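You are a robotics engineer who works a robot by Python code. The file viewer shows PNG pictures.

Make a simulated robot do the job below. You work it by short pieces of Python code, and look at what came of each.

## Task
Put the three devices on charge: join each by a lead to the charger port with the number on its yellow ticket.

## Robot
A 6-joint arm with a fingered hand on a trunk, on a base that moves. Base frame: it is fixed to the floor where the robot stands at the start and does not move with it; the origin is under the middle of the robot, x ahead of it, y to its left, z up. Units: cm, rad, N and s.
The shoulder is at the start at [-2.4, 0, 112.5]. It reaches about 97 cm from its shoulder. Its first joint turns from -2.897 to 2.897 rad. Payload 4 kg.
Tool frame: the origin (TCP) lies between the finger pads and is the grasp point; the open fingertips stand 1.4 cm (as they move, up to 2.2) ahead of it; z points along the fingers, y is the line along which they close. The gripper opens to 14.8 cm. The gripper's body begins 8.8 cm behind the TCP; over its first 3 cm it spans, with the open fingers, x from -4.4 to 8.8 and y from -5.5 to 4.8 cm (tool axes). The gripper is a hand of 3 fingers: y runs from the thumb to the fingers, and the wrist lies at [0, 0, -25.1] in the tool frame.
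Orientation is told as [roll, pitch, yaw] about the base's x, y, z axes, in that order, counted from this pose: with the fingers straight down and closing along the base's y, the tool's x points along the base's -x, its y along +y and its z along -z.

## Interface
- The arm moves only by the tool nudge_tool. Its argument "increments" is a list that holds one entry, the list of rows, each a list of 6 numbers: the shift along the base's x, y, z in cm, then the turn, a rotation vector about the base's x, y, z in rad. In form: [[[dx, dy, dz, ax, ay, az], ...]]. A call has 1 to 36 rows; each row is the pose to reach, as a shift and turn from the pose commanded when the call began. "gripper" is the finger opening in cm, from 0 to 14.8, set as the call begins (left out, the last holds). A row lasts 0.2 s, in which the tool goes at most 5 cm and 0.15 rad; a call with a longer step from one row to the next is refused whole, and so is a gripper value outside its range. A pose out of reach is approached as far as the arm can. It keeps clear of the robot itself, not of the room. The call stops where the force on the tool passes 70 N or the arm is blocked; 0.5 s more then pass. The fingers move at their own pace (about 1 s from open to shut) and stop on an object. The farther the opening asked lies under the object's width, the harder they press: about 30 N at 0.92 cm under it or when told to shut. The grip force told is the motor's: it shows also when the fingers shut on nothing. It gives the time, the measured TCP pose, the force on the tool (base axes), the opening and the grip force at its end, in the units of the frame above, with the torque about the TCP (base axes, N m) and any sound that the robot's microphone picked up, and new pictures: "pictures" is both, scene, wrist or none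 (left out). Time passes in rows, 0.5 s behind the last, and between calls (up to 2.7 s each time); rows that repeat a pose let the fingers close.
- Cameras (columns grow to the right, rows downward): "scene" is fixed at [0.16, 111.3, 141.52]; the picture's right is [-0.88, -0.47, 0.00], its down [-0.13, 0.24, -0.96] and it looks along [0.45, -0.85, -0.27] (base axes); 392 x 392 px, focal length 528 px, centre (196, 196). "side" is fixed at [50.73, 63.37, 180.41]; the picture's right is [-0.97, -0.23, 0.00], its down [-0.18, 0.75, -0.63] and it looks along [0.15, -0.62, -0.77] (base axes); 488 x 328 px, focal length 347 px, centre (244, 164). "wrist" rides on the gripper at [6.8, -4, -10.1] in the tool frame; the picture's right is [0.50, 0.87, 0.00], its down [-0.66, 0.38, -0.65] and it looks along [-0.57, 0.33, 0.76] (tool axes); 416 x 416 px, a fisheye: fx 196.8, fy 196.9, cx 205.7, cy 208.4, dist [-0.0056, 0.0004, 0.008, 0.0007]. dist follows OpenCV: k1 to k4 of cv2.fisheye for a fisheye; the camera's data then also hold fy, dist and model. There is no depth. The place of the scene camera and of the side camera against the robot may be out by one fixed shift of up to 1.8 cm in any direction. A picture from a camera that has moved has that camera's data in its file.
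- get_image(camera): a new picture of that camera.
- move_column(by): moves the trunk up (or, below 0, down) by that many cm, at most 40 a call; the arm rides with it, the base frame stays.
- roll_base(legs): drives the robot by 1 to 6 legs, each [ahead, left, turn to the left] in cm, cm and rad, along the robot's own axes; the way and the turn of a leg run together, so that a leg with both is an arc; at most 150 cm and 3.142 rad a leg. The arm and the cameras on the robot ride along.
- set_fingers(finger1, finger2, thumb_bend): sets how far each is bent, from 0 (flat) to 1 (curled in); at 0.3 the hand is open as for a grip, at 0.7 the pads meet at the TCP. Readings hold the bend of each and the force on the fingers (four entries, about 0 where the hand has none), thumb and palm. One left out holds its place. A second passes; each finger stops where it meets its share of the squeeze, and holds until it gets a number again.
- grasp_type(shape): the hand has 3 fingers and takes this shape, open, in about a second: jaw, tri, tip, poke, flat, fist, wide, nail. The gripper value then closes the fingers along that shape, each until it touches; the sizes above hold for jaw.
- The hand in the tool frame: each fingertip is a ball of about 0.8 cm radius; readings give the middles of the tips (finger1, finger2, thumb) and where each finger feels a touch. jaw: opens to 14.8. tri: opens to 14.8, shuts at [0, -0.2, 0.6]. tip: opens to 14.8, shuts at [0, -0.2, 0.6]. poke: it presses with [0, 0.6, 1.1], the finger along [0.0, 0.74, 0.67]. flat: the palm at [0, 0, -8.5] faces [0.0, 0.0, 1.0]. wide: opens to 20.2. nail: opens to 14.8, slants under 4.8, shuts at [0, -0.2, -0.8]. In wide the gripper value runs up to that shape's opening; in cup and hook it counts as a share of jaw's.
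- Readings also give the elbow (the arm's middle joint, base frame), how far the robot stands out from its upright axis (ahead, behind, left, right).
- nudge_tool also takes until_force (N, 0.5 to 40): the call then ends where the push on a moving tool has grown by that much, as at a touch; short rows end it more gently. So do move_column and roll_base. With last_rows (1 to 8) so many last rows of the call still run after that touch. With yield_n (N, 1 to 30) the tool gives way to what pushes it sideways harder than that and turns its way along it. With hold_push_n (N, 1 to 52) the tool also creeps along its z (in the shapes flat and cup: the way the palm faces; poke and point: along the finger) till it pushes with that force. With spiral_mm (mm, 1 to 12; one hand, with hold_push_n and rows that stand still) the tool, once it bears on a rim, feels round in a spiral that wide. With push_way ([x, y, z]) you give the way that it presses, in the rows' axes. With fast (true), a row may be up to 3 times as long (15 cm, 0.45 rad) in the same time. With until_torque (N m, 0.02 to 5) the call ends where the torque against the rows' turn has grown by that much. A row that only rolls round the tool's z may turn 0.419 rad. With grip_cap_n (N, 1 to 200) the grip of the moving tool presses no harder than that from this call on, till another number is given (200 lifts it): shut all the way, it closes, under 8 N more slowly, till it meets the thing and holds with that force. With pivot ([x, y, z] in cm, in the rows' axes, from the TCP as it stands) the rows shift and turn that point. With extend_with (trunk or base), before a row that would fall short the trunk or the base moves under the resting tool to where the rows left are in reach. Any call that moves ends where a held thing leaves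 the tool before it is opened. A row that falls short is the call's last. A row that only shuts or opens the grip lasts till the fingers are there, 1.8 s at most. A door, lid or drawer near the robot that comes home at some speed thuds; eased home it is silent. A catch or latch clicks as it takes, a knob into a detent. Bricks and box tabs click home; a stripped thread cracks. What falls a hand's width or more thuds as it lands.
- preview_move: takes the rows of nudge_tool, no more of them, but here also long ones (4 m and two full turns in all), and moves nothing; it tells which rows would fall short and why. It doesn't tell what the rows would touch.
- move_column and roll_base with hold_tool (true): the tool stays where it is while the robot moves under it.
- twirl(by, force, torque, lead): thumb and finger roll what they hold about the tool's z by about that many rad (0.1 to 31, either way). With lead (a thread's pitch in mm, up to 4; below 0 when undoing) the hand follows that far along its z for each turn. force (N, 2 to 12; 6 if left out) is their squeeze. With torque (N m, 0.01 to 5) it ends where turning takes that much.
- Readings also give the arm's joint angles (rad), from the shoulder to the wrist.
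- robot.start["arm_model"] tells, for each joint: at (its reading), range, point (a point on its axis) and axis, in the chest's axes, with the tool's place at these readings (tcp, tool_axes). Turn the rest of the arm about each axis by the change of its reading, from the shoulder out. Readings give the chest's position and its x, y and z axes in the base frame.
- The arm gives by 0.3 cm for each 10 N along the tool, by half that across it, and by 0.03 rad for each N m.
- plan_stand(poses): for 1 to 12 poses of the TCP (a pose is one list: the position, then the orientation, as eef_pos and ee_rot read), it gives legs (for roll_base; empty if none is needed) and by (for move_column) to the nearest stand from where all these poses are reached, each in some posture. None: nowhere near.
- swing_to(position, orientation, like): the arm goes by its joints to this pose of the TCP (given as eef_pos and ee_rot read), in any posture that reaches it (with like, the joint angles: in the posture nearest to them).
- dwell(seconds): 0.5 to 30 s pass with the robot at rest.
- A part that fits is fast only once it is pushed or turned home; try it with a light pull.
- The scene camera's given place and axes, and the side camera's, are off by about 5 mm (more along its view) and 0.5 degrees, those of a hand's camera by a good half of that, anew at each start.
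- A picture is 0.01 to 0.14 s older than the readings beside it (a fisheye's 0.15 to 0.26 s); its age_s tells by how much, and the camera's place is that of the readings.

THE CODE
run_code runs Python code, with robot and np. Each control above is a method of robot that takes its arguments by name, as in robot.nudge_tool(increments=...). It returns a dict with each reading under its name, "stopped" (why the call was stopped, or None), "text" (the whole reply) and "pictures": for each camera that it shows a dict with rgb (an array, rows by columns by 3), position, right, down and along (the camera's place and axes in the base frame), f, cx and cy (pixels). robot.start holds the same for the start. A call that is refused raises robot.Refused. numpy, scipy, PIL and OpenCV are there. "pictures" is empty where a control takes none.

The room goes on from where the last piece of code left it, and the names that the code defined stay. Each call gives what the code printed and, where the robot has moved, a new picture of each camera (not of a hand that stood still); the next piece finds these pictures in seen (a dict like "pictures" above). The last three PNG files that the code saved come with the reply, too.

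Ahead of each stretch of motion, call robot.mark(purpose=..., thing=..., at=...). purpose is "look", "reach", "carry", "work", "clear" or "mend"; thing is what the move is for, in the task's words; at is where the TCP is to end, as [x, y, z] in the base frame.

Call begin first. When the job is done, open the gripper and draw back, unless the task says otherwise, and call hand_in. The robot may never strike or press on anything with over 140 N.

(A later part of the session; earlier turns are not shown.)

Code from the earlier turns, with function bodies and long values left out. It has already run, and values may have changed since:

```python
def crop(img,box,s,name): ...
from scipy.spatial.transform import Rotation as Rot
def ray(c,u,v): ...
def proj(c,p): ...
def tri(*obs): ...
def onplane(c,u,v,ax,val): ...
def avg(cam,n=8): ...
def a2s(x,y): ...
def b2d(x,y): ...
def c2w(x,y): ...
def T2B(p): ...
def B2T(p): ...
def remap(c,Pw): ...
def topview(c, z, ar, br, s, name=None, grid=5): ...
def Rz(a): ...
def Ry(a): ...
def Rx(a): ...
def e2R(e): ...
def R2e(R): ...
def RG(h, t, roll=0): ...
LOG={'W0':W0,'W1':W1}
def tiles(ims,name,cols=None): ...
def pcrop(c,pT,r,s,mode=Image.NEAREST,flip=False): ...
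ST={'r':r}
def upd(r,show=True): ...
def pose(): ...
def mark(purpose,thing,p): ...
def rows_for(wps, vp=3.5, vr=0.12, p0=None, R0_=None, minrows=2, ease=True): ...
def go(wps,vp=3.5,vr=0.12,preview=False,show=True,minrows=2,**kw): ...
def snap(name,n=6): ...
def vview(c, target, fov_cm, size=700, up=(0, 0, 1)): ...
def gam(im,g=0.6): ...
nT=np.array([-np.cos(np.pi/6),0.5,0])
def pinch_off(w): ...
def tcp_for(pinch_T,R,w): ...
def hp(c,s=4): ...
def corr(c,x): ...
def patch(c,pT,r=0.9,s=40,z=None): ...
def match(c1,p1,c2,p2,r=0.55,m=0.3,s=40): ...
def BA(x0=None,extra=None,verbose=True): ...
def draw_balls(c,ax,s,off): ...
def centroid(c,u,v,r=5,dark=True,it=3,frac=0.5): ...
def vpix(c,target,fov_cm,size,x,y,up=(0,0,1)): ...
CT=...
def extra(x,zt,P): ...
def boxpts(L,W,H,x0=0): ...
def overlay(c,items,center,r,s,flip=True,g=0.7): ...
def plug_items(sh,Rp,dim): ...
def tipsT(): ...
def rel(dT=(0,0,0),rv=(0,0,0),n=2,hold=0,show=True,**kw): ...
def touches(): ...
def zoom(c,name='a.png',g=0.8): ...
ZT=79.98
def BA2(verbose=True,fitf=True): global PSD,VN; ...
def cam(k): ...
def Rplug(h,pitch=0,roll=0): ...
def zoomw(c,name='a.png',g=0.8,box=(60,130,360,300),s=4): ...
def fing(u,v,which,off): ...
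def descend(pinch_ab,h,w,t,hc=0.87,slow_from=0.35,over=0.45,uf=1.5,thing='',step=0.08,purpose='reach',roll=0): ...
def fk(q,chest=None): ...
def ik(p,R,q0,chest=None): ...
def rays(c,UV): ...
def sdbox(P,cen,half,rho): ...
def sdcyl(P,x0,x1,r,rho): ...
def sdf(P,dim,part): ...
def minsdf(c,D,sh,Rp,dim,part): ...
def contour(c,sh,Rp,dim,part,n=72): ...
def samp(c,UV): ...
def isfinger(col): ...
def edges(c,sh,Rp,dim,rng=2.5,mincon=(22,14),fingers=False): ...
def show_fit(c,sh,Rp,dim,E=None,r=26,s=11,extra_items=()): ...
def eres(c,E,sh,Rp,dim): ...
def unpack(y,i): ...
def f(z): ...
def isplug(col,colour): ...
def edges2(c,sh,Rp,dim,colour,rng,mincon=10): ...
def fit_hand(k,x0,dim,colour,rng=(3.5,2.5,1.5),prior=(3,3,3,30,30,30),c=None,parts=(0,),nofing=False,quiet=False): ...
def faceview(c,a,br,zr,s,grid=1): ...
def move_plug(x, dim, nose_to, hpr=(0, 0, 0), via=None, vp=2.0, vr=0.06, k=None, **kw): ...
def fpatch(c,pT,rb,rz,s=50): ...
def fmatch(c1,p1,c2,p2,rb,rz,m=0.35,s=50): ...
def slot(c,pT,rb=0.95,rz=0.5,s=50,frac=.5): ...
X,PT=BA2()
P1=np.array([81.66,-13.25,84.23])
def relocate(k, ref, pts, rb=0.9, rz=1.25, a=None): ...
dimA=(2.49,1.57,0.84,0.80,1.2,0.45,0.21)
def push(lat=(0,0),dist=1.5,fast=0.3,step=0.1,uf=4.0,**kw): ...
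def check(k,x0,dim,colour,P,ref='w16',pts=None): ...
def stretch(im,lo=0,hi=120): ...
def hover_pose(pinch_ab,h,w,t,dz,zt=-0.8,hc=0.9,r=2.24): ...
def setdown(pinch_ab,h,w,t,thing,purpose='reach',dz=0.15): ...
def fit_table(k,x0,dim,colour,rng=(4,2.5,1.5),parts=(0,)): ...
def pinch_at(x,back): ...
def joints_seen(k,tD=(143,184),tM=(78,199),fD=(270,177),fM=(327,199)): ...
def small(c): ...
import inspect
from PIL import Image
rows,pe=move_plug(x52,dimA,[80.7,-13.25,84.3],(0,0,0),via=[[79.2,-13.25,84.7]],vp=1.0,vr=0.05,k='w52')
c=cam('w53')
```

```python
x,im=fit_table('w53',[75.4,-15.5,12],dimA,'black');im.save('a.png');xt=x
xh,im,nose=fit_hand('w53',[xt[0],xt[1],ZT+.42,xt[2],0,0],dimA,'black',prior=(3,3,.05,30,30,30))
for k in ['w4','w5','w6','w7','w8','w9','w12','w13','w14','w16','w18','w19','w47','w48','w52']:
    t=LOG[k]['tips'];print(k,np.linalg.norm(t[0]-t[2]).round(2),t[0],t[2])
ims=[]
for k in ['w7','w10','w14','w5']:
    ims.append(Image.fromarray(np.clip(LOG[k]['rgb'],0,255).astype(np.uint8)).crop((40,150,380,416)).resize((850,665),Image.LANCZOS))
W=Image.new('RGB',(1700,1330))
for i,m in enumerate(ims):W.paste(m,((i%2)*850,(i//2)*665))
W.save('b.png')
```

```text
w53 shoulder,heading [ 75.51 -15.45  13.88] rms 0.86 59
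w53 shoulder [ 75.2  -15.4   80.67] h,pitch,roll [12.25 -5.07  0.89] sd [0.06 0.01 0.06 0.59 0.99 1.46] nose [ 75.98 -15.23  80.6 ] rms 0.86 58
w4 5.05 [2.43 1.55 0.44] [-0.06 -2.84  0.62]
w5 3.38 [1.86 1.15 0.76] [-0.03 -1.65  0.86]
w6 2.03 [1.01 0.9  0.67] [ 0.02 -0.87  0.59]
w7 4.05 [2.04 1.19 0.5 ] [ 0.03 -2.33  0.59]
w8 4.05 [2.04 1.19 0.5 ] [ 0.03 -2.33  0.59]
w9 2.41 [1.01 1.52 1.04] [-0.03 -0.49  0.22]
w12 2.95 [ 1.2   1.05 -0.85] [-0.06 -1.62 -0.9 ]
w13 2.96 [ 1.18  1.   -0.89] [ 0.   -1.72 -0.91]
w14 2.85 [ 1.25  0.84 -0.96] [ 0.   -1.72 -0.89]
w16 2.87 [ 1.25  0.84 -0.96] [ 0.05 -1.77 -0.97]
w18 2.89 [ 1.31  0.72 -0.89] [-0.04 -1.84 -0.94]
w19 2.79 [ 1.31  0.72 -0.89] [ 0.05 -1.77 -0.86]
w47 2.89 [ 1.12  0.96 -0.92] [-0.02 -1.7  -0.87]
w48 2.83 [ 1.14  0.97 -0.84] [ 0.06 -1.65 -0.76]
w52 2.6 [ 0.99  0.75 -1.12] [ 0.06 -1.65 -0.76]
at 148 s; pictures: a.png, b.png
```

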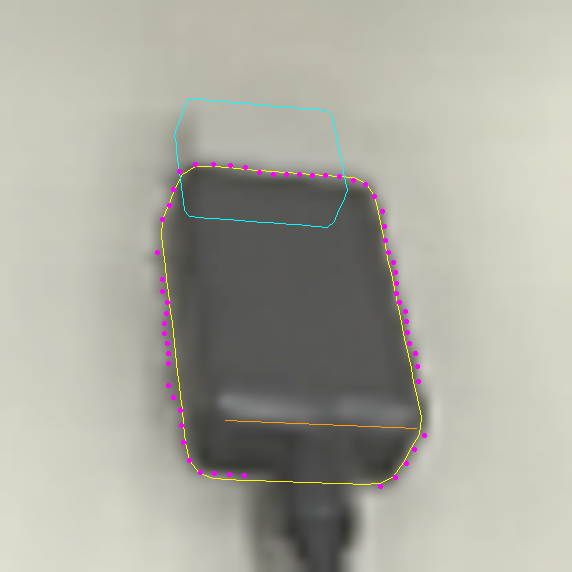

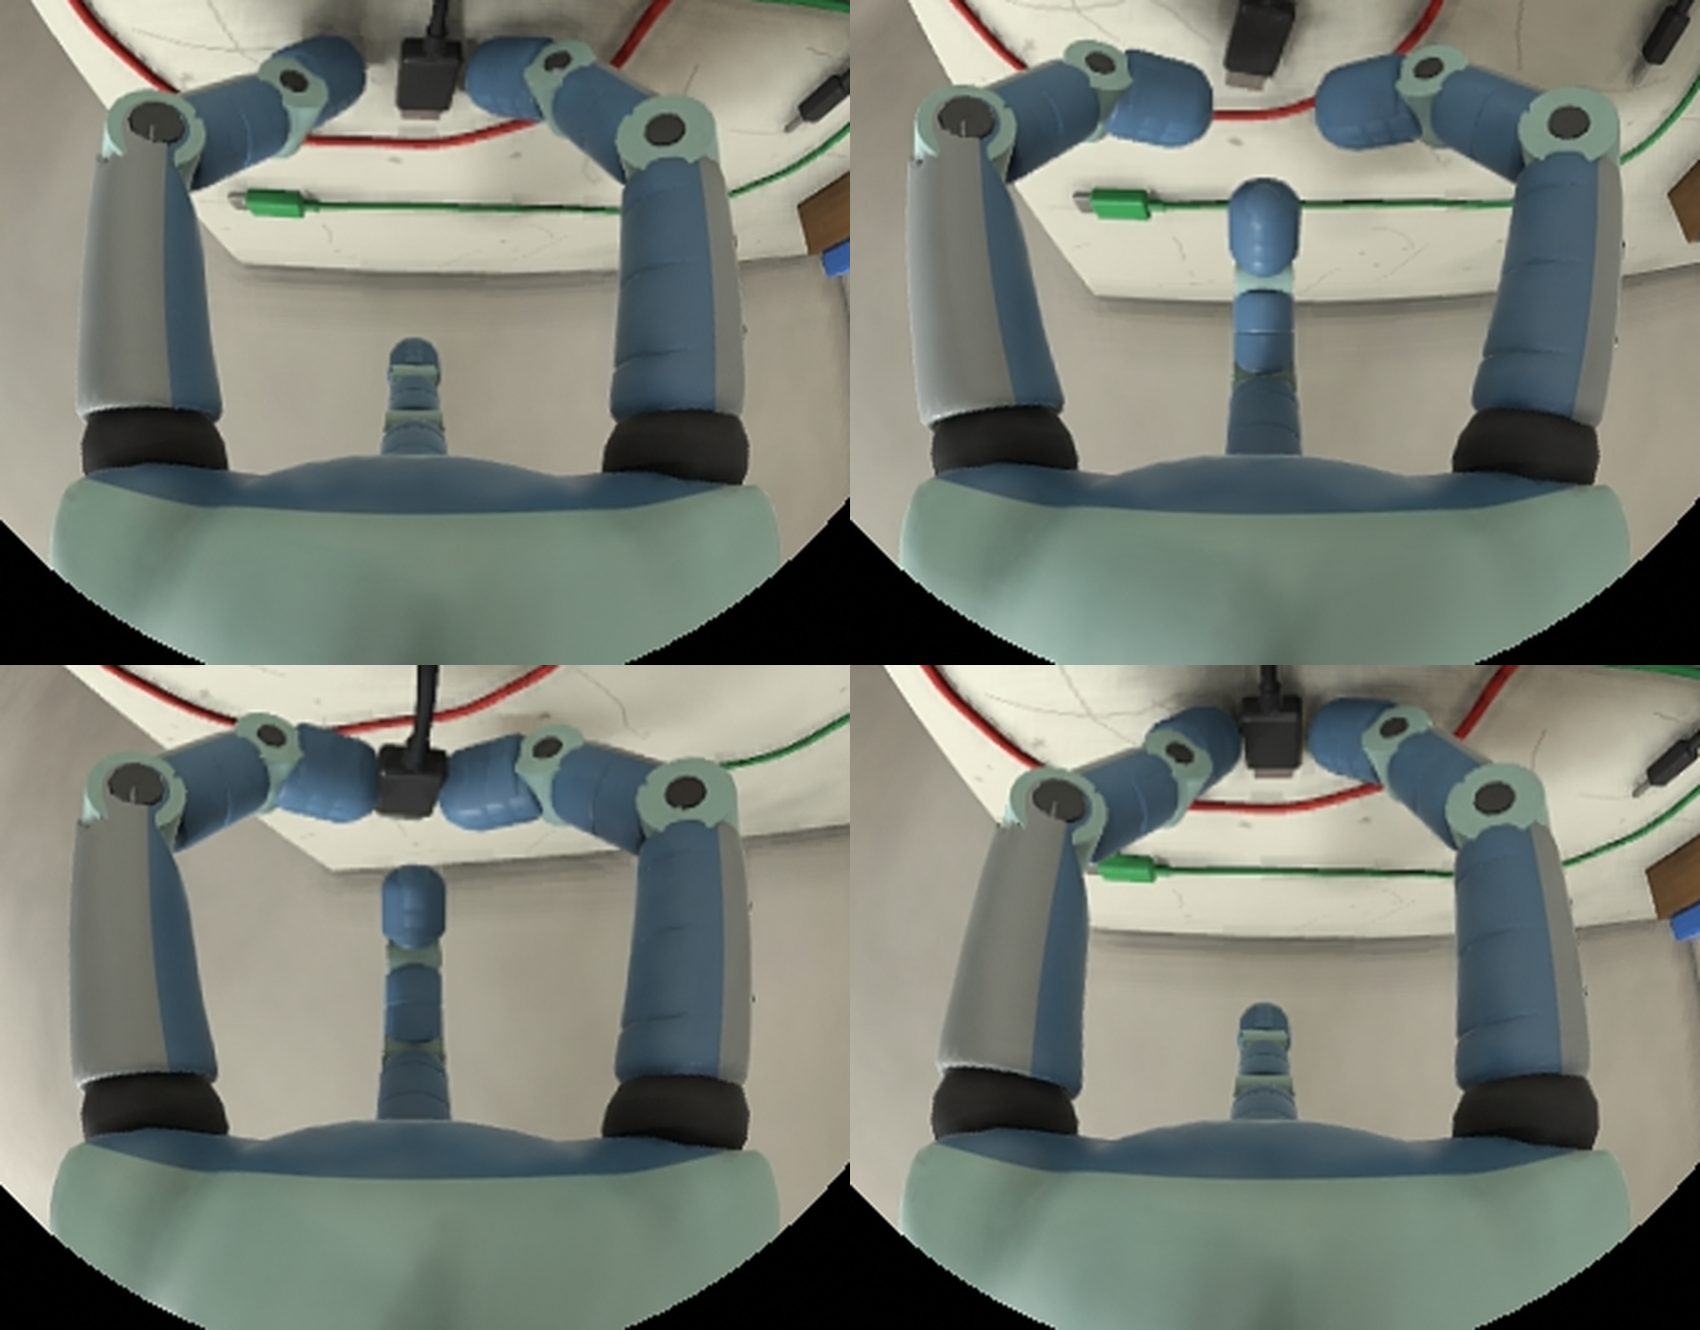

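```python
ct=corr(CT,X)
def jt(u,v,which,off):
    o,d=ray(ct,u,v)
    n=np.array([1,0,0.]) if which=='t' else np.array([.5,-.866,0]);rad=np.array([0,-1,0.]) if which=='t' else np.array([.866,.5,0])
    p=o+d*(off-o@n)/(d@n);return np.array([p@rad,p[2]])
def px(i,x,y):return (40+(x-(i%2)*850)/2.5-.5,150+(y-(i//2)*665)/2.5-.5)
D={'w7':(0,(157,122),(293,79),(665,129),(557,61)),'w10':(1,(968,118),(1101,63),(1567,121),(1429,67)),'w14':(2,(135,783),(271,735),(685,793),(548,747)),'w5':(3,(1058,799),(1180,751),(1495,797),(1393,726))}
for off in (0.8,1.0,1.2):
  print('off',off)
  for k,(i,tm,td,fm,fd) in D.items():
    t=LOG[k]['tips']
    for w,m,d_,tip in (('t',tm,td,t[2]),('f',fm,fd,t[0])):
        M=jt(*px(i,*m),w,off+.15);Dd=jt(*px(i,*d_),w,off);T=np.array([np.hypot(*tip[:2]),tip[2]])
        a1=Dd-M;a2=T-Dd
        print(k,w,'mid',M,'dist',Dd,'tip',T,'len',np.linalg.norm(a1).round(2),np.linalg.norm(a2).round(2),'slant',np.degrees(np.arctan2(-a1[0],a1[1])).round(),np.degrees(np.arctan2(-a2[0],a2[1])).round())
```

```text
off 0.8
w7 t mid [ 5.43 -4.11] dist [ 3.46 -1.27] tip [2.33 0.59] len 3.45 2.18 slant 35.0 31.0
w7 f mid [ 5.25 -4.11] dist [ 3.99 -0.88] tip [2.36 0.5 ] len 3.46 2.13 slant 21.0 50.0
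w10 t mid [ 6.04 -4.38] dist [ 4.42 -1.36] tip [ 2.24 -0.82] len 3.43 2.24 slant 28.0 76.0
w10 f mid [ 6.1 -4.4] dist [ 4.37 -1.39] tip [ 2.19 -0.76] len 3.47 2.27 slant 30.0 74.0
w14 t mid [ 5.79 -4.23] dist [ 3.97 -1.3 ] tip [ 1.72 -0.89] len 3.45 2.29 slant 32.0 80.0
w14 f mid [ 5.56 -4.26] dist [ 3.64 -1.45] tip [ 1.51 -0.96] len 3.4 2.19 slant 34.0 77.0
w5 t mid [ 4.55 -3.89] dist [ 2.64 -0.94] tip [1.65 0.86] len 3.52 2.05 slant 33.0 29.0
w5 f mid [ 4.92 -3.99] dist [ 3.7  -0.66] tip [2.19 0.76] len 3.54 2.08 slant 20.0 47.0
off 1.0
w7 t mid [ 5.38 -4.3 ] dist [ 3.48 -1.55] tip [2.33 0.59] len 3.34 2.43 slant 35.0 28.0
w7 f mid [ 5.2  -4.29] dist [ 3.99 -1.16] tip [2.36 0.5 ] len 3.36 2.33 slant 21.0 44.0
w10 t mid [ 5.97 -4.56] dist [ 4.41 -1.63] tip [ 2.24 -0.82] len 3.32 2.32 slant 28.0 69.0
w10 f mid [ 6.03 -4.58] dist [ 4.36 -1.67] tip [ 2.19 -0.76] len 3.36 2.35 slant 30.0 67.0
w14 t mid [ 5.73 -4.41] dist [ 3.97 -1.57] tip [ 1.72 -0.89] len 3.34 2.36 slant 32.0 73.0
w14 f mid [ 5.5  -4.44] dist [ 3.65 -1.72] tip [ 1.51 -0.96] len 3.3 2.28 slant 34.0 70.0
w5 t mid [ 4.54 -4.09] dist [ 2.68 -1.23] tip [1.65 0.86] len 3.41 2.33 slant 33.0 26.0
w5 f mid [ 4.89 -4.18] dist [ 3.71 -0.96] tip [2.19 0.76] len 3.43 2.3 slant 20.0 42.0
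off 1.2
w7 t mid [ 5.34 -4.49] dist [ 3.5  -1.83] tip [2.33 0.59] len 3.23 2.69 slant 35.0 26.0
w7 f mid [ 5.16 -4.48] dist [ 3.99 -1.45] tip [2.36 0.5 ] len 3.25 2.54 slant 21.0 40.0
w10 t mid [ 5.91 -4.74] dist [ 4.4  -1.91] tip [ 2.24 -0.82] len 3.21 2.42 slant 28.0 63.0
w10 f mid [ 5.96 -4.76] dist [ 4.34 -1.94] tip [ 2.19 -0.76] len 3.25 2.46 slant 30.0 61.0
w14 t mid [ 5.68 -4.6 ] dist [ 3.98 -1.85] tip [ 1.72 -0.89] len 3.23 2.45 slant 32.0 67.0
w14 f mid [ 5.45 -4.63] dist [ 3.66 -1.99] tip [ 1.51 -0.96] len 3.19 2.39 slant 34.0 64.0
w5 t mid [ 4.52 -4.29] dist [ 2.73 -1.52] tip [1.65 0.86] len 3.3 2.61 slant 33.0 24.0
w5 f mid [ 4.85 -4.38] dist [ 3.72 -1.25] tip [2.19 0.76] len 3.32 2.53 slant 20.0 37.0
at 148 s; pictures: none, as the robot has not moved
```

```python
ims=[]
for k in ['w16','w17','w18','w19','w19b','w20']:
    c=cam(k);u,v=proj(c,T2B(P1-[0.3,0,0]));u=int(round(u));v=int(round(v))
    im=Image.fromarray(np.clip(c['rgb'],0,255).astype(np.uint8)).crop((u-24,v-28,u+24,v+20)).resize((576,576),Image.BICUBIC).rotate(180);ims.append(im)
    print(k,B2T(LOG[k]['tcp']),B2T(c['position']))
W=Image.new('RGB',(1728,1152))
for i,m in enumerate(ims):W.paste(m,((i%3)*576,(i//3)*576))
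W.save('a.png')
```

```text
w16 [ 78.42 -13.23  84.17] [ 66.76 -14.75  89.51]
w17 [ 79.95 -12.93  84.22] [ 68.31 -14.46  89.44]
w18 [ 80.56 -13.26  84.18] [ 68.96 -14.68  89.58]
w19 [ 81.66 -13.18  84.2 ] [ 70.04 -14.46  89.59]
w19b [ 81.66 -13.18  84.2 ] [ 70.04 -14.46  89.59]
w20 [74.71 -7.78 80.96] [63.08 -8.07 86.06]
at 148 s; pictures: a.png
```

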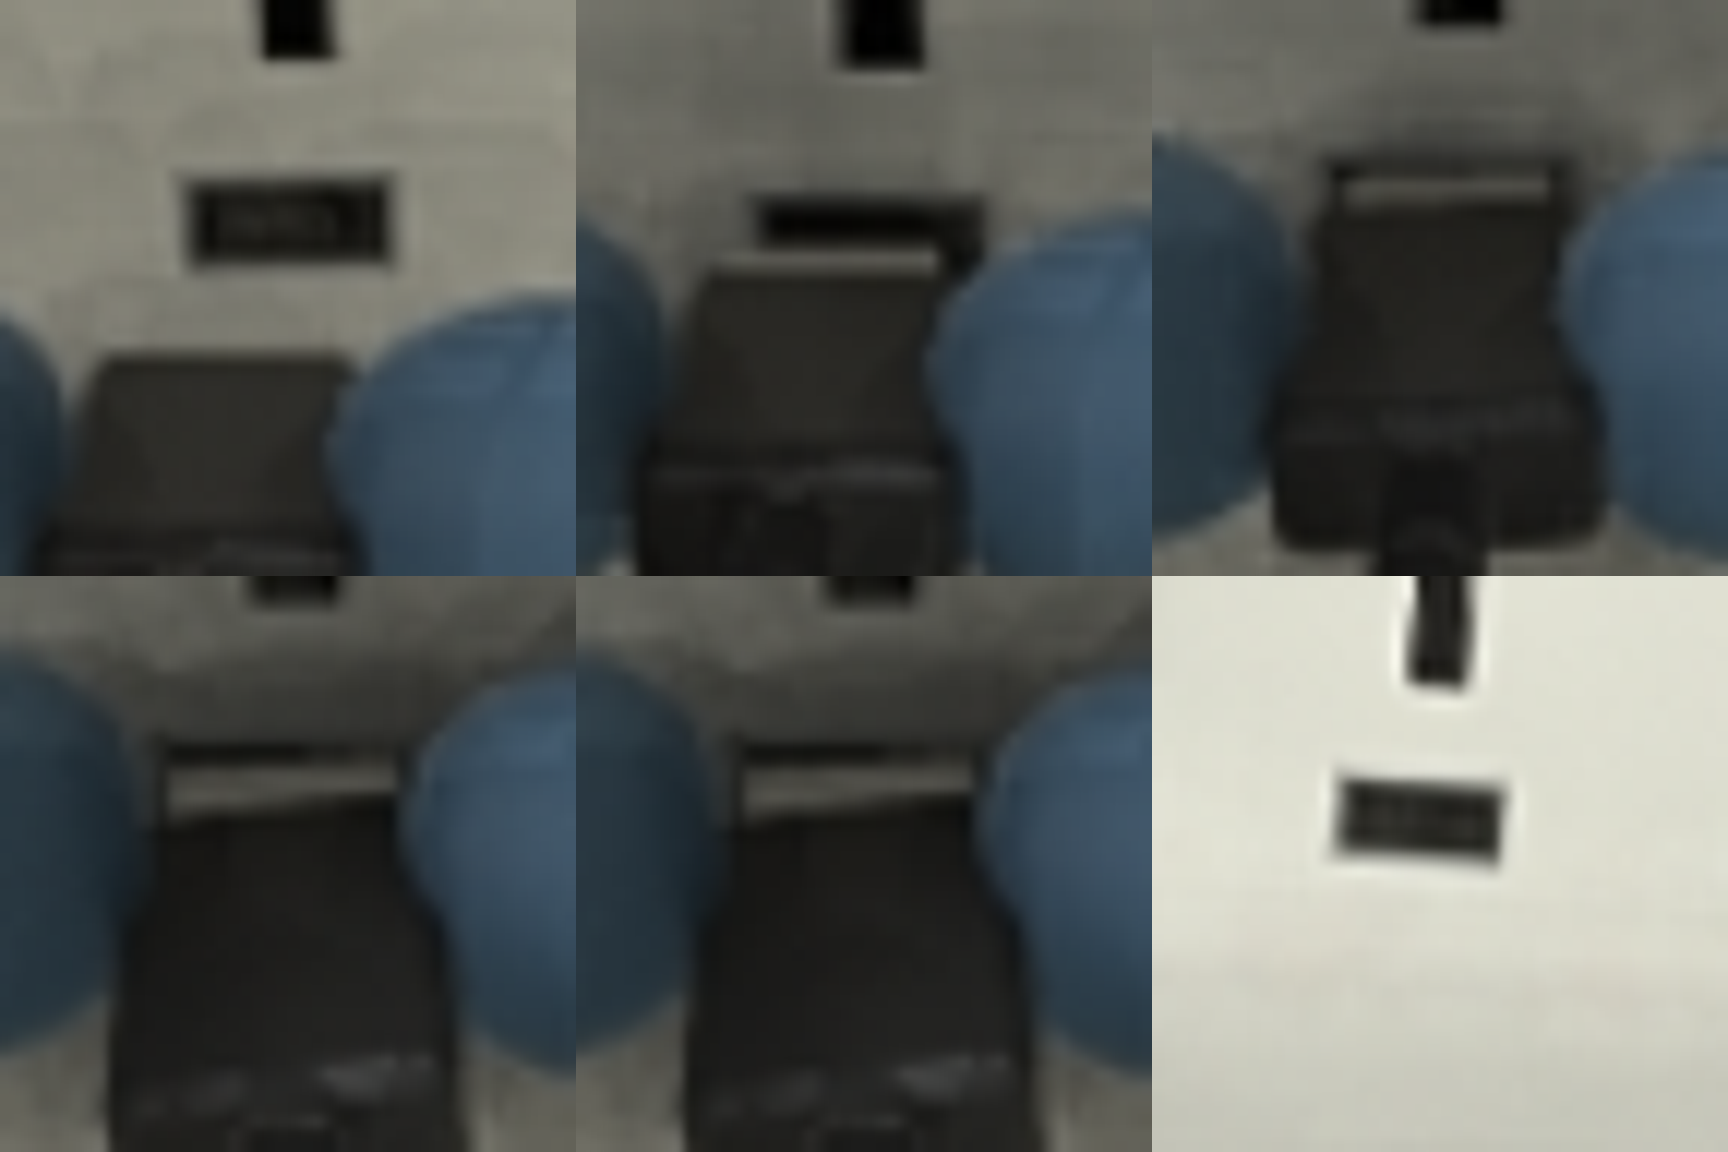

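```python
for k in ['w4','w5','w6','w7','w8','w9']:print(k,B2T(LOG[k]['tcp']))
p,R=pose();pe=p+T2B([-0.8,-1.2,2.5]);mark('mend','black lead USB plug, dropped: rise to shape the fingers',pe)
dR=Rot.from_rotvec(Rot.from_matrix(RG(13,20)@R.T).as_rotvec()*0.7).as_matrix()
r=go([(pe,dR@R)],vp=1.5,vr=0.08,grip_cap_n=200)
print(tipsT())
```

```text
w4 [ 57.47 -35.93  82.07]
w5 [ 57.39 -35.82  82.1 ]
w6 [ 57.42 -35.91  82.18]
w7 [ 57.36 -36.13  82.02]
w8 [ 57.72 -36.36  81.9 ]
w9 [ 57.88 -36.25  82.05]
t 149.0 stop None TCP_T [ 74.1  -13.88  88.44] rot [0.116, -0.329, 0.015] F_T [-0.44 -0.06  0.3 ] tq [0.01, 0.01, 0.0]
   bend [0.74, 0.01, 1.0] ff [0.0, 0.0, 0.0, 0.0, 0.0, 0.0] tips [[1.07, 0.4, -1.27], [-9.85, 5.62, -1.37], [-0.01, -1.25, -1.06]] gf 0.1 q [-0.016, 0.23, 0.0, 1.667, 0.007, 0.677, -1.269]
    {"joints allow a turn about the tool's z of": [4.189, -1.745]}
[[ 72.81 -13.19  89.33]
 [ 84.03 -11.43  93.53]
 [ 73.4  -15.08  89.3 ]]
at 149 s; pictures: scene, wrist, side
```

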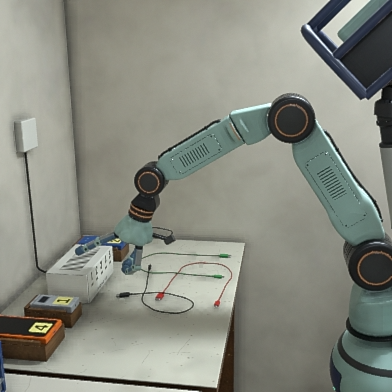

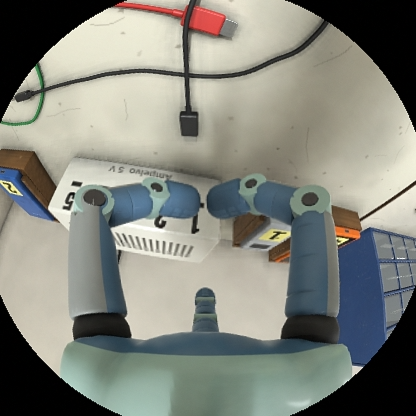

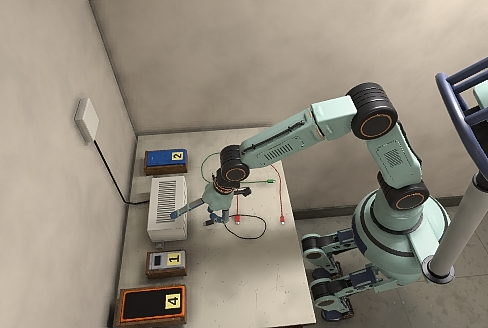

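```python
mark('mend','black lead USB plug: shape fingers for a pad pinch',pose()[0])
r=upd(robot.set_fingers(finger1=0.619,finger2=0.657,thumb_bend=0.619))
t=np.array(r['fingertips']);print(np.hypot(t[:,0],t[:,1]),t[:,2])
snap('w54',4)
x,im=fit_table('w54',xt,dimA,'black');im.save('a.png')
```

```text
t 150.2 stop None TCP_T [ 74.09 -13.88  88.42] rot [0.116, -0.329, 0.015] F_T [-0.37  0.76  0.3 ] tq [0.03, 0.01, 0.0]
   bend [0.62, 0.48, 0.61] ff [0.0, 0.1, 0.0, 0.0, 0.0, 0.1] tips [[2.1, 1.23, 0.62], [-4.09, 2.28, 1.2], [0.06, -2.35, 0.52]] gf 0.1 q [-0.016, 0.23, 0.0, 1.667, 0.007, 0.679, -1.267]
    {'mean force': [0.1, -0.16, -0.01]}
[2.43 4.68 2.35] [0.62 1.2  0.52]
w54 shoulder,heading [ 75.35 -15.43  11.67] rms 0.4 64
at 150 s; pictures: scene, wrist, side, a.png
```

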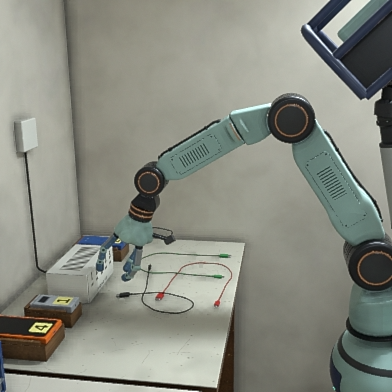

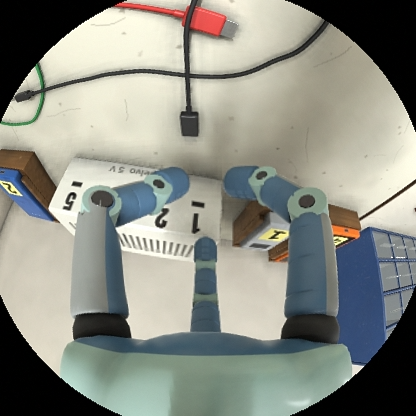

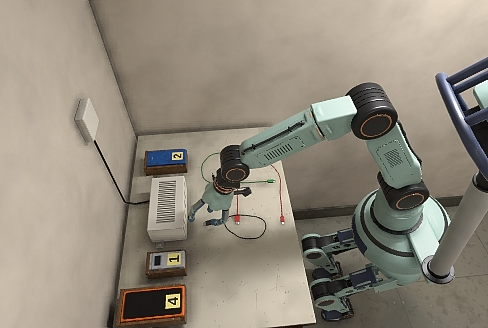

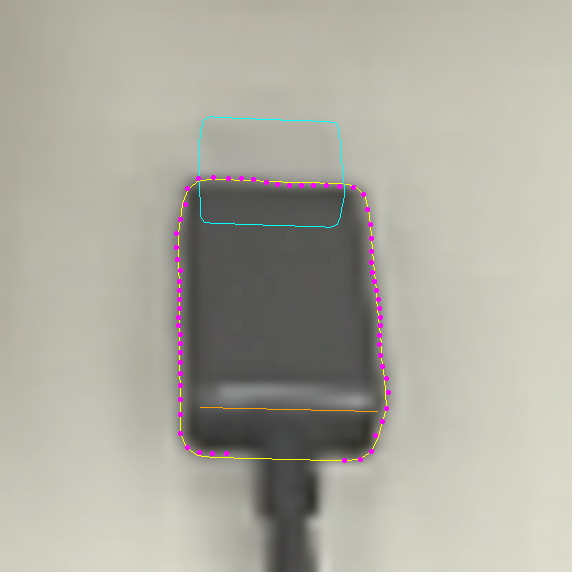

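```python
def press_pose(x,L,dz,r2=1.65,xf=0.8,zf=1.3):
    R=RG(x[2],L);d=np.array([np.cos(np.radians(x[2])),np.sin(np.radians(x[2]))])
    tip=T2B([*(np.array(x[:2])+xf*d),ZT+zf+dz]);return tip-R@(nT*r2+[0,0,.6]),R
xt=x
pe,Rh=press_pose(xt,5,1.2);print(B2T(pe),nT)
go([(pe+T2B([-0.3,0,3.5]),RG(xt[2],11)),(pe,Rh)],vp=1.5,vr=0.07,preview=True)
mark('reach','black lead USB plug',pe-[0,0,1.2])
r=go([(pe+T2B([-0.3,0,3.5]),RG(xt[2],11)),(pe,Rh)],vp=1.5,vr=0.07)
t=np.array(r['fingertips']);print(np.hypot(t[:,0],t[:,1]),t[:,2]);print(tipsT())
snap('w55',4)
x,im=fit_table('w55',xt,dimA,'black');im.save('a.png');zoom(LOG['w55'],'b.png')
```

```text
[ 74.47 -15.61  82.93] [-0.87  0.5   0.  ]
7 every row is in reach
fingertips at the last pose, as now bent (base frame): [[73.3, 10.7, 82.2], [79.6, 11.9, 82.1], [75.5, 7.1, 82.3]]
t 152.0 stop None TCP_T [ 74.49 -15.45  82.94] rot [0.047, -0.073, 0.009] F_T [0.11 1.23 0.1 ] tq [0.0, 0.0, 0.02]
   bend [0.61, 0.65, 0.61] ff [0.0, 0.0, 0.0, 0.0, 0.0, 0.1] tips [[2.17, 1.25, 0.59], [-1.48, 0.92, 0.55], [0.06, -2.54, 0.52]] gf 0.0 q [0.023, 0.449, 0.0, 1.422, 0.038, 0.972, -1.297]
    {"joints allow a turn about the tool's z of": [4.189, -1.571]}
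[2.5  1.74 2.54] [0.59 0.55 0.52]
[[ 72.88 -13.56  82.25]
 [ 76.22 -15.03  82.54]
 [ 73.68 -17.83  82.3 ]]
w55 shoulder,heading [ 75.27 -15.5   11.74] rms 0.38 65
at 152 s; pictures: scene, wrist, side, a.png, b.png
```

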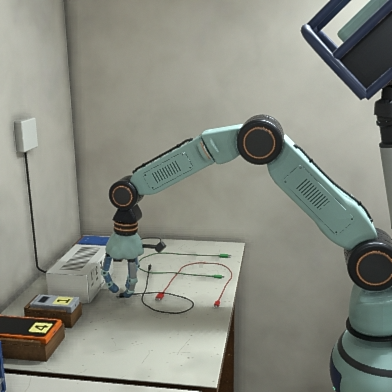

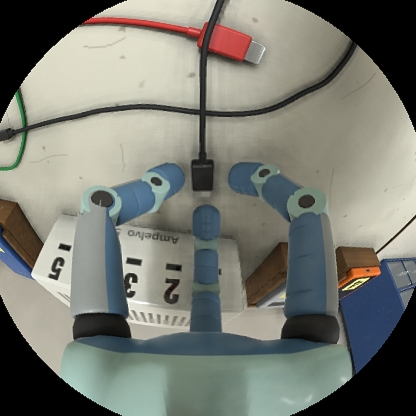

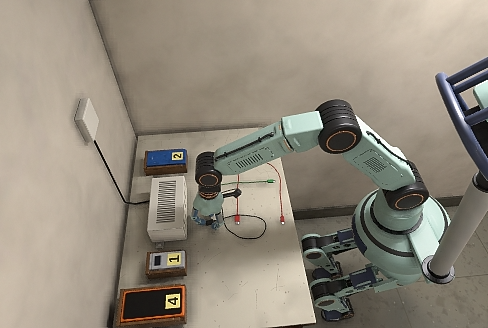

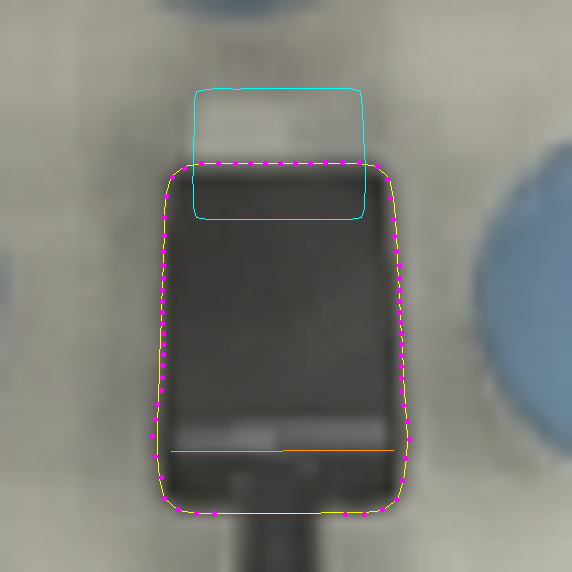

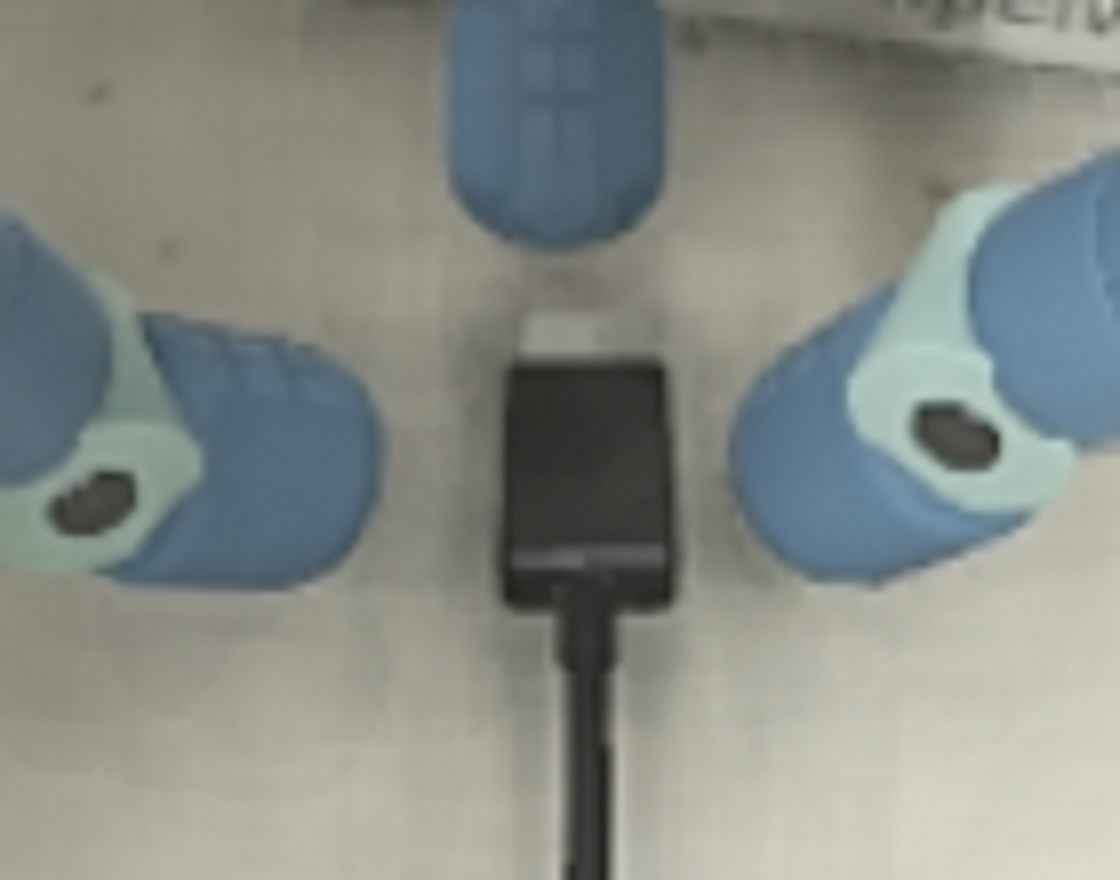

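```python
xt=x
h=np.radians(xt[2]);u=np.array([np.cos(h),np.sin(h),0]);v=np.array([-np.sin(h),np.cos(h),0])
d=-0.2*u-0.25*v
rows=[list(T2B(d*min(1,(i+1)/2)+[0,0,-z]))+[0,0,0] for i,z in enumerate([.3,.6,.85,1.05,1.2,1.35,1.5,1.6])]
rows=np.round(rows,4).tolist()
mark('reach','black lead USB plug',pose()[0]+T2B(d+[0,0,-1.3]))
r=upd(robot.nudge_tool(increments=[rows],until_force=2.5,grip_cap_n=30));print(tipsT(),touches())
snap('w56',4);zoom(LOG['w56'],'b.png')
x56,im,nose=fit_hand('w56',[xt[0],xt[1],ZT+.42,xt[2],-10,0],dimA,'black');im.save('a.png')
```

```text
t 153.8 stop stopped in row 6: the force on the tool changed by as much as was asked; the commanded pose now lies on the row's line, as far along as the tool got TCP_T [ 74.29 -15.91  82.  ] rot [0.047, -0.073, 0.009] F_T [-0.63  0.32  0.6 ] tq [0.02, -0.03, 0.01]
   bend [0.61, 0.66, 0.61] ff [0.1, 0.7, 0.0, 0.0, 0.0, 0.0] tips [[2.17, 1.25, 0.59], [-1.42, 0.76, 0.47], [0.06, -2.54, 0.52]] gf 0.2 q [0.031, 0.457, 0.0, 1.436, 0.042, 0.946, -1.307]
    {'touch': [None, [-1.2, 0.74, 1.43], None], "joints allow a turn about the tool's z of": [4.189, -1.571], 'stopped in row 6': "the force on the tool changed by as much as was asked; the commanded pose now lies on the row's line, as far along as the tool got"}
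[[ 72.68 -14.02  81.31]
 [ 75.91 -15.63  81.67]
 [ 73.47 -18.29  81.36]] [None, [75.77, -15.56, 80.7], None]
w56 shoulder [ 75.39 -15.5   80.32] h,pitch,roll [12.08 -8.85  0.37] sd [0.04 0.01 0.04 0.34 0.66 0.95] nose [ 76.17 -15.33  80.2 ] rms 0.4 65
at 154 s; pictures: scene, wrist, side, b.png, a.png
```

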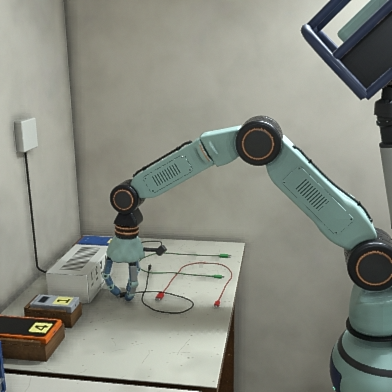

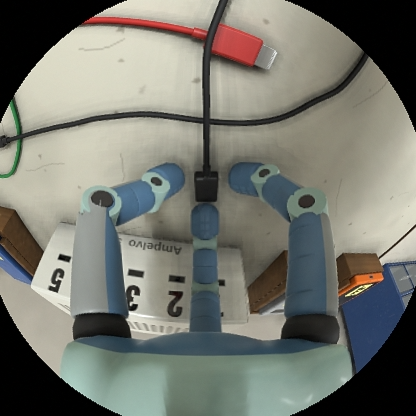

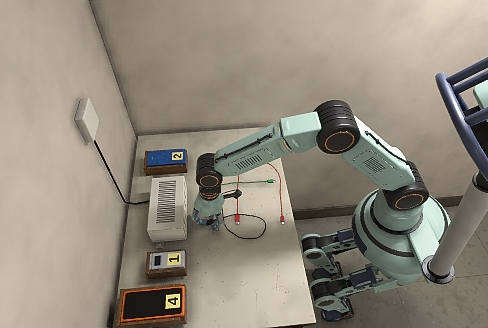

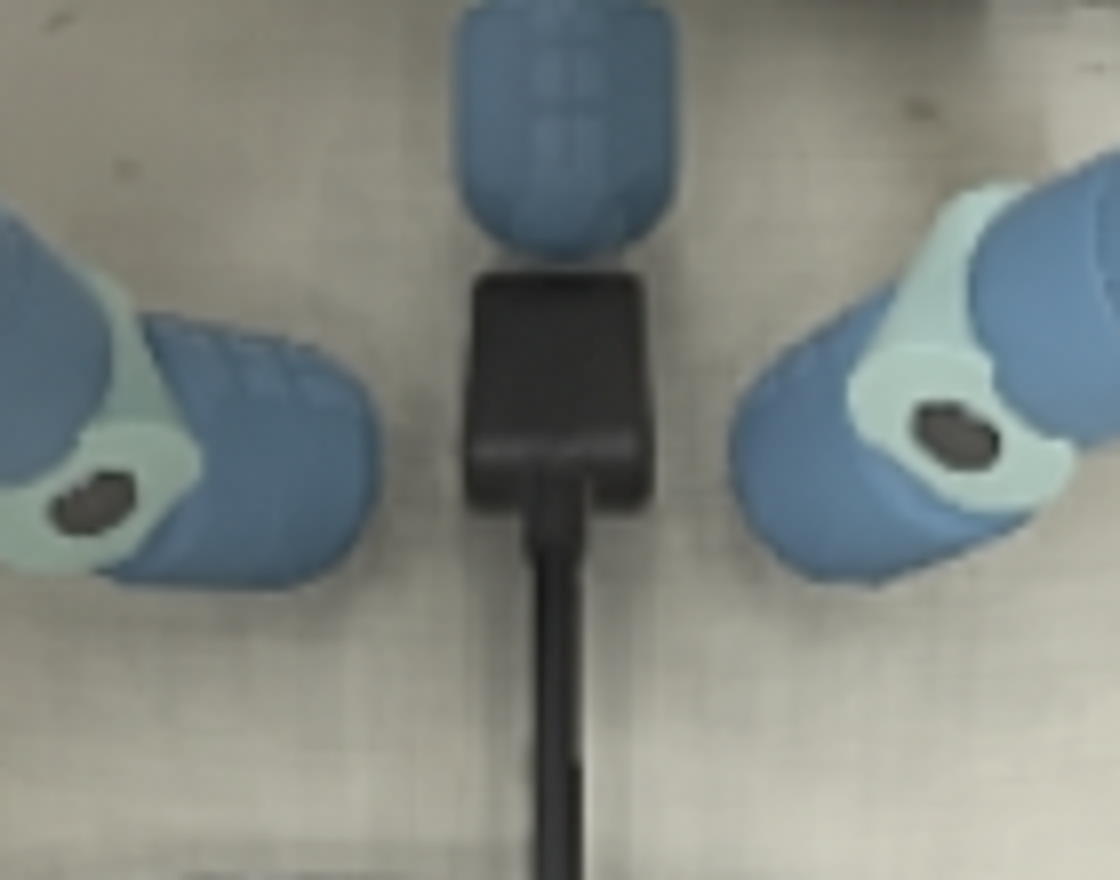

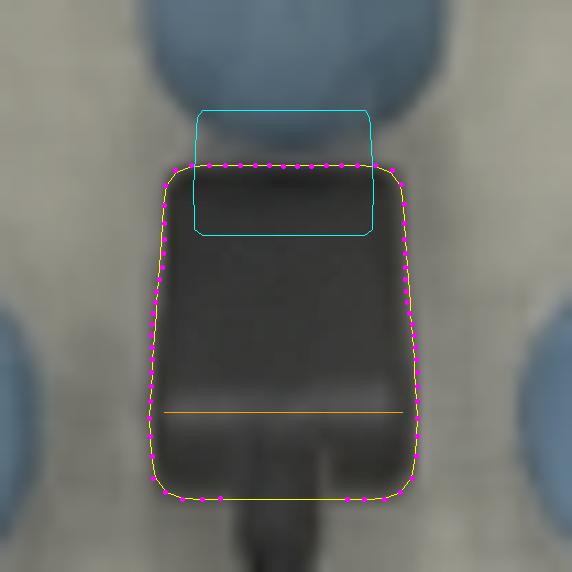

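```python
p,R=pose();piv=R@np.array([-1.25,0.72,1.42])
ang=np.radians(6.5)
rows=[list(T2B(np.array([0,0,-0.04])*f))+list(T2B(-v*ang*f)) for f in (.3,.6,.85,1,1)]
rows=np.round(rows,5).tolist()
r=upd(robot.nudge_tool(increments=[rows],pivot=piv.round(3).tolist(),until_force=4));print(tipsT(),touches())
snap('w57',4)
x57,im,nose=fit_hand('w57',x56,dimA,'black');im.save('a.png');zoom(LOG['w57'],'b.png')
```

```text
t 156.4 stop stopped in row 5: the force on the tool changed by as much as was asked; the commanded pose now lies on the row's line, as far along as the tool got TCP_T [ 74.05 -16.01  81.82] rot [0.1, -0.168, 0.004] F_T [-0.09  0.35  0.7 ] tq [0.01, 0.02, 0.0]
   bend [0.61, 0.65, 0.61] ff [0.8, 0.0, 0.0, 0.1, 0.1, 0.1] tips [[2.1, 1.25, 0.61], [-1.49, 0.89, 0.55], [0.06, -2.54, 0.52]] gf 0.6 q [0.042, 0.393, 0.0, 1.569, 0.082, 0.775, -1.349]
    {'touch': [[2.32, 0.83, 1.45], None, None], "joints allow a turn about the tool's z of": [4.363, -1.571], 'stopped in row 5': "the force on the tool changed by as much as was asked; the commanded pose now lies on the row's line, as far along as the tool got"}
[[ 72.59 -14.13  80.99]
 [ 75.82 -15.61  81.62]
 [ 73.32 -18.37  81.05]] [[72.41, -14.42, 80.09], None, None]
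w57 shoulder [ 75.25 -15.73  79.99] h,pitch,roll [ 14.22 -16.37  -0.44] sd [0.05 0.02 0.05 0.41 0.53 0.89] nose [ 76.   -15.54  79.76] rms 0.82 62
at 156 s; pictures: scene, wrist, side, a.png, b.png
```

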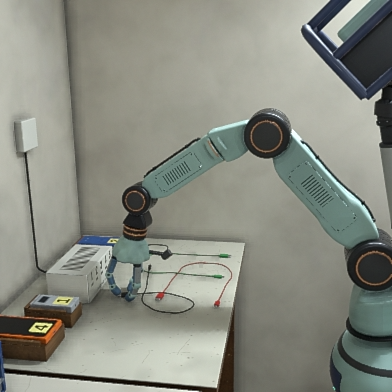

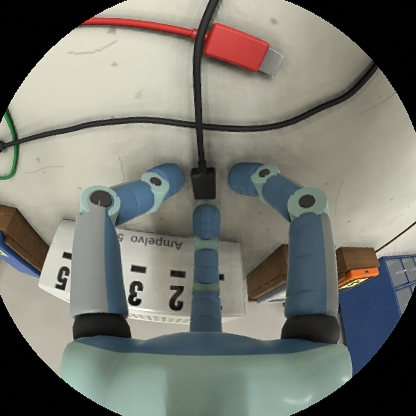

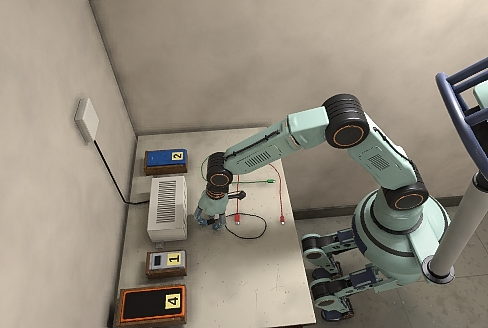

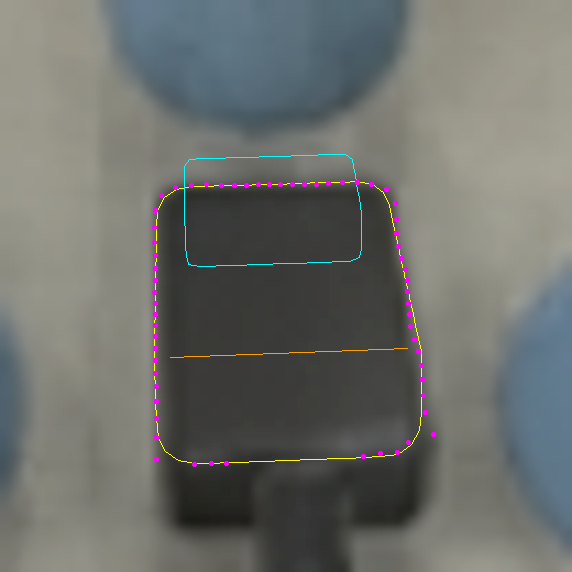

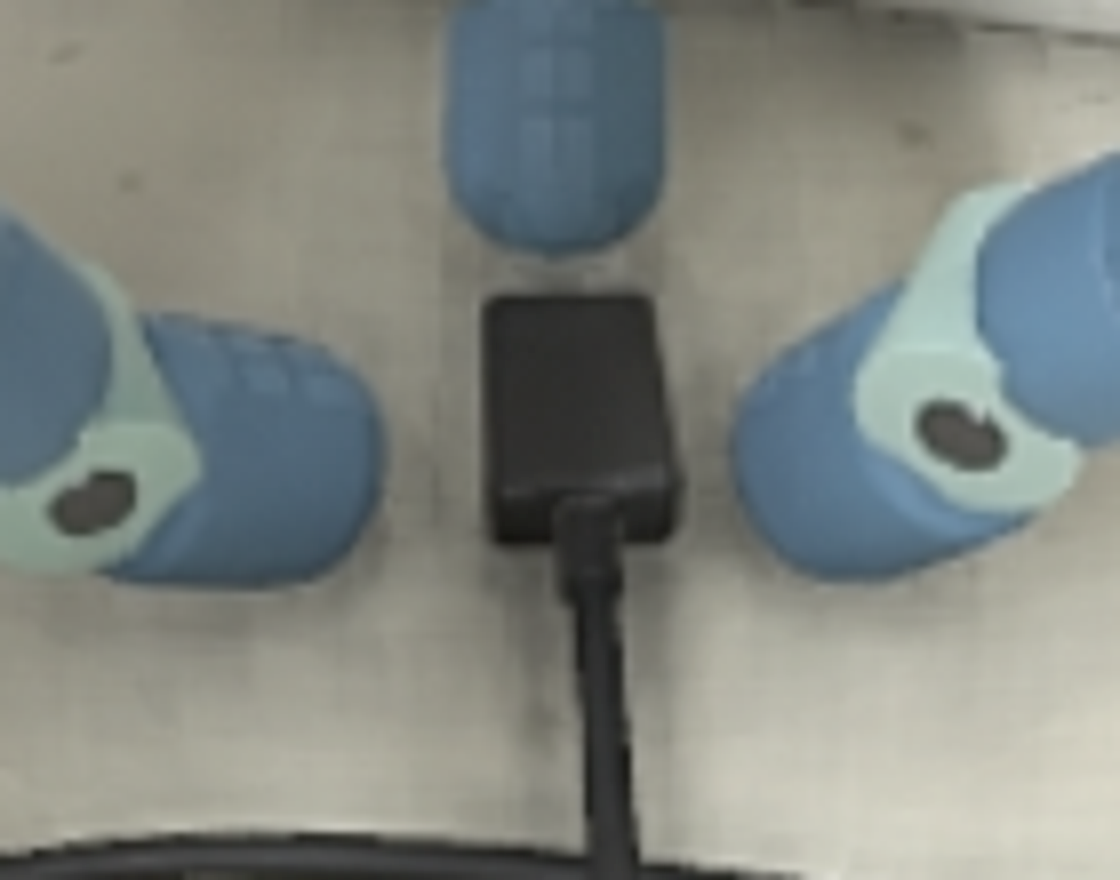

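```python
x,im=fit_table('w57',[75.2,-15.6,14],dimA,'black');im.save('a.png')
x57,im,nose=fit_hand('w57',[x[0],x[1],ZT+.42,x[2],0,0],dimA,'black');im.save('b.png')
def inplug(x):
    h=np.radians(x[2]);M=np.array([[np.cos(h),np.sin(h),0],[-np.sin(h),np.cos(h),0],[0,0,1]])
    return (tipsT()-[x[0],x[1],ZT])@M.T
print(inplug(x))
print(B2T(cam('w57')['position']),B2T(pose()[0]+pose()[1]@corr(CT,X)['position']))
```

```text
w57 shoulder,heading [ 74.91 -15.79  15.01] rms 0.46 65
w57 shoulder [ 74.92 -15.79  80.37] h,pitch,roll [15.09 -1.5   1.65] sd [0.05 0.02 0.04 0.36 0.81 1.01] nose [ 75.69 -15.58  80.35] rms 0.42 65
[[-1.81  2.21  1.01]
 [ 0.92 -0.06  1.64]
 [-2.21 -2.08  1.07]]
[ 64.36 -17.98  89.83] [ 64.46 -18.06  89.9 ]
at 156 s; pictures: a.png, b.png
```

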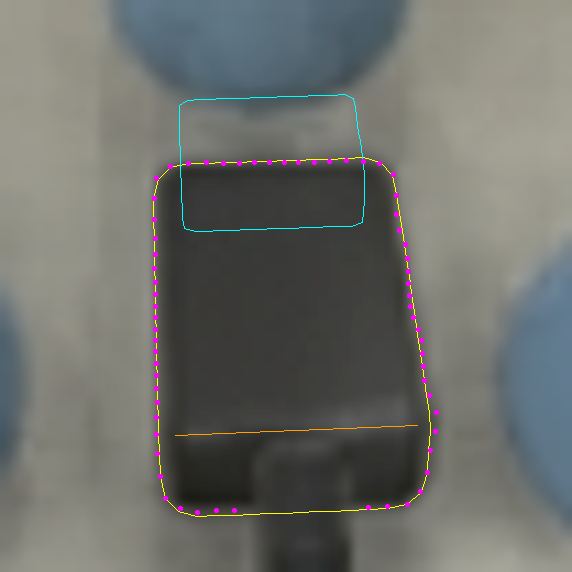

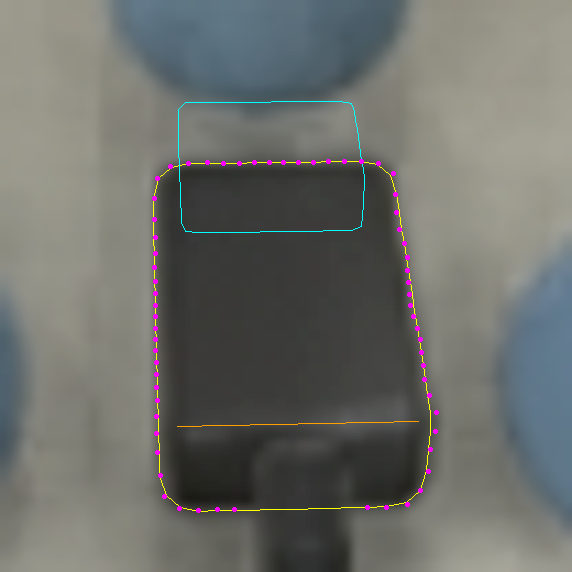

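```python
xt=x;h=np.radians(xt[2]);u=np.array([np.cos(h),np.sin(h),0]);v=np.array([-np.sin(h),np.cos(h),0])
p,R=pose();tp=np.array(ST['r']['fingertips']);mid=(tp[0]+tp[2])/2+[0,0,.9]
Rn=RG(14,6.5);pm=p+R@mid+T2B(-0.12*u+[0,0,0.1])
rows=rows_for([(pm-Rn@mid,Rn)],vp=0.15,vr=0.03,minrows=3)
r=upd(robot.nudge_tool(increments=[rows+[rows[-1]]*2],hold_push_n=2,push_way=[0,0,-1]));print(tipsT(),touches())
snap('w58',4);zoom(LOG['w58'],'b.png')
x58,im,nose=fit_hand('w58',[xt[0],xt[1],ZT+.42,xt[2],-9,0],dimA,'black');im.save('a.png');print(inplug([x58[0],x58[1],x58[3]]))
```

```text
t 158.5 stop None TCP_T [ 74.03 -16.02  81.67] rot [0.059, -0.101, 0.048] F_T [ 0.41 -0.35  2.7 ] tq [-0.06, -0.04, 0.01]
   bend [0.61, 0.65, 0.61] ff [0.1, 0.2, 0.1, 0.0, 2.8, 0.1] tips [[2.19, 1.36, 0.61], [-1.63, 0.82, 0.6], [0.03, -2.41, 0.63]] gf 1.2 q [0.035, 0.436, 0.0, 1.484, 0.052, 0.892, -1.36]
    {'mean force': [0.14, 0.1, 1.54], 'touch': [None, None, [0.47, -2.6, 1.5]], "joints allow a turn about the tool's z of": [4.363, -1.571]}
[[ 72.38 -14.08  80.92]
 [ 75.88 -15.67  81.29]
 [ 73.41 -18.31  80.9 ]] [None, None, [73.03, -18.34, 79.98]]
w58 shoulder [ 74.75 -15.83  80.41] h,pitch,roll [15.1  -1.08 -0.51] sd [0.04 0.01 0.04 0.4  0.84 1.12] nose [ 75.52 -15.62  80.39] rms 0.58 64
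[[-1.84  2.3   0.94]
 [ 1.13 -0.14  1.31]
 [-1.94 -2.04  0.92]]
at 158 s; pictures: scene, wrist, side, b.png, a.png
```

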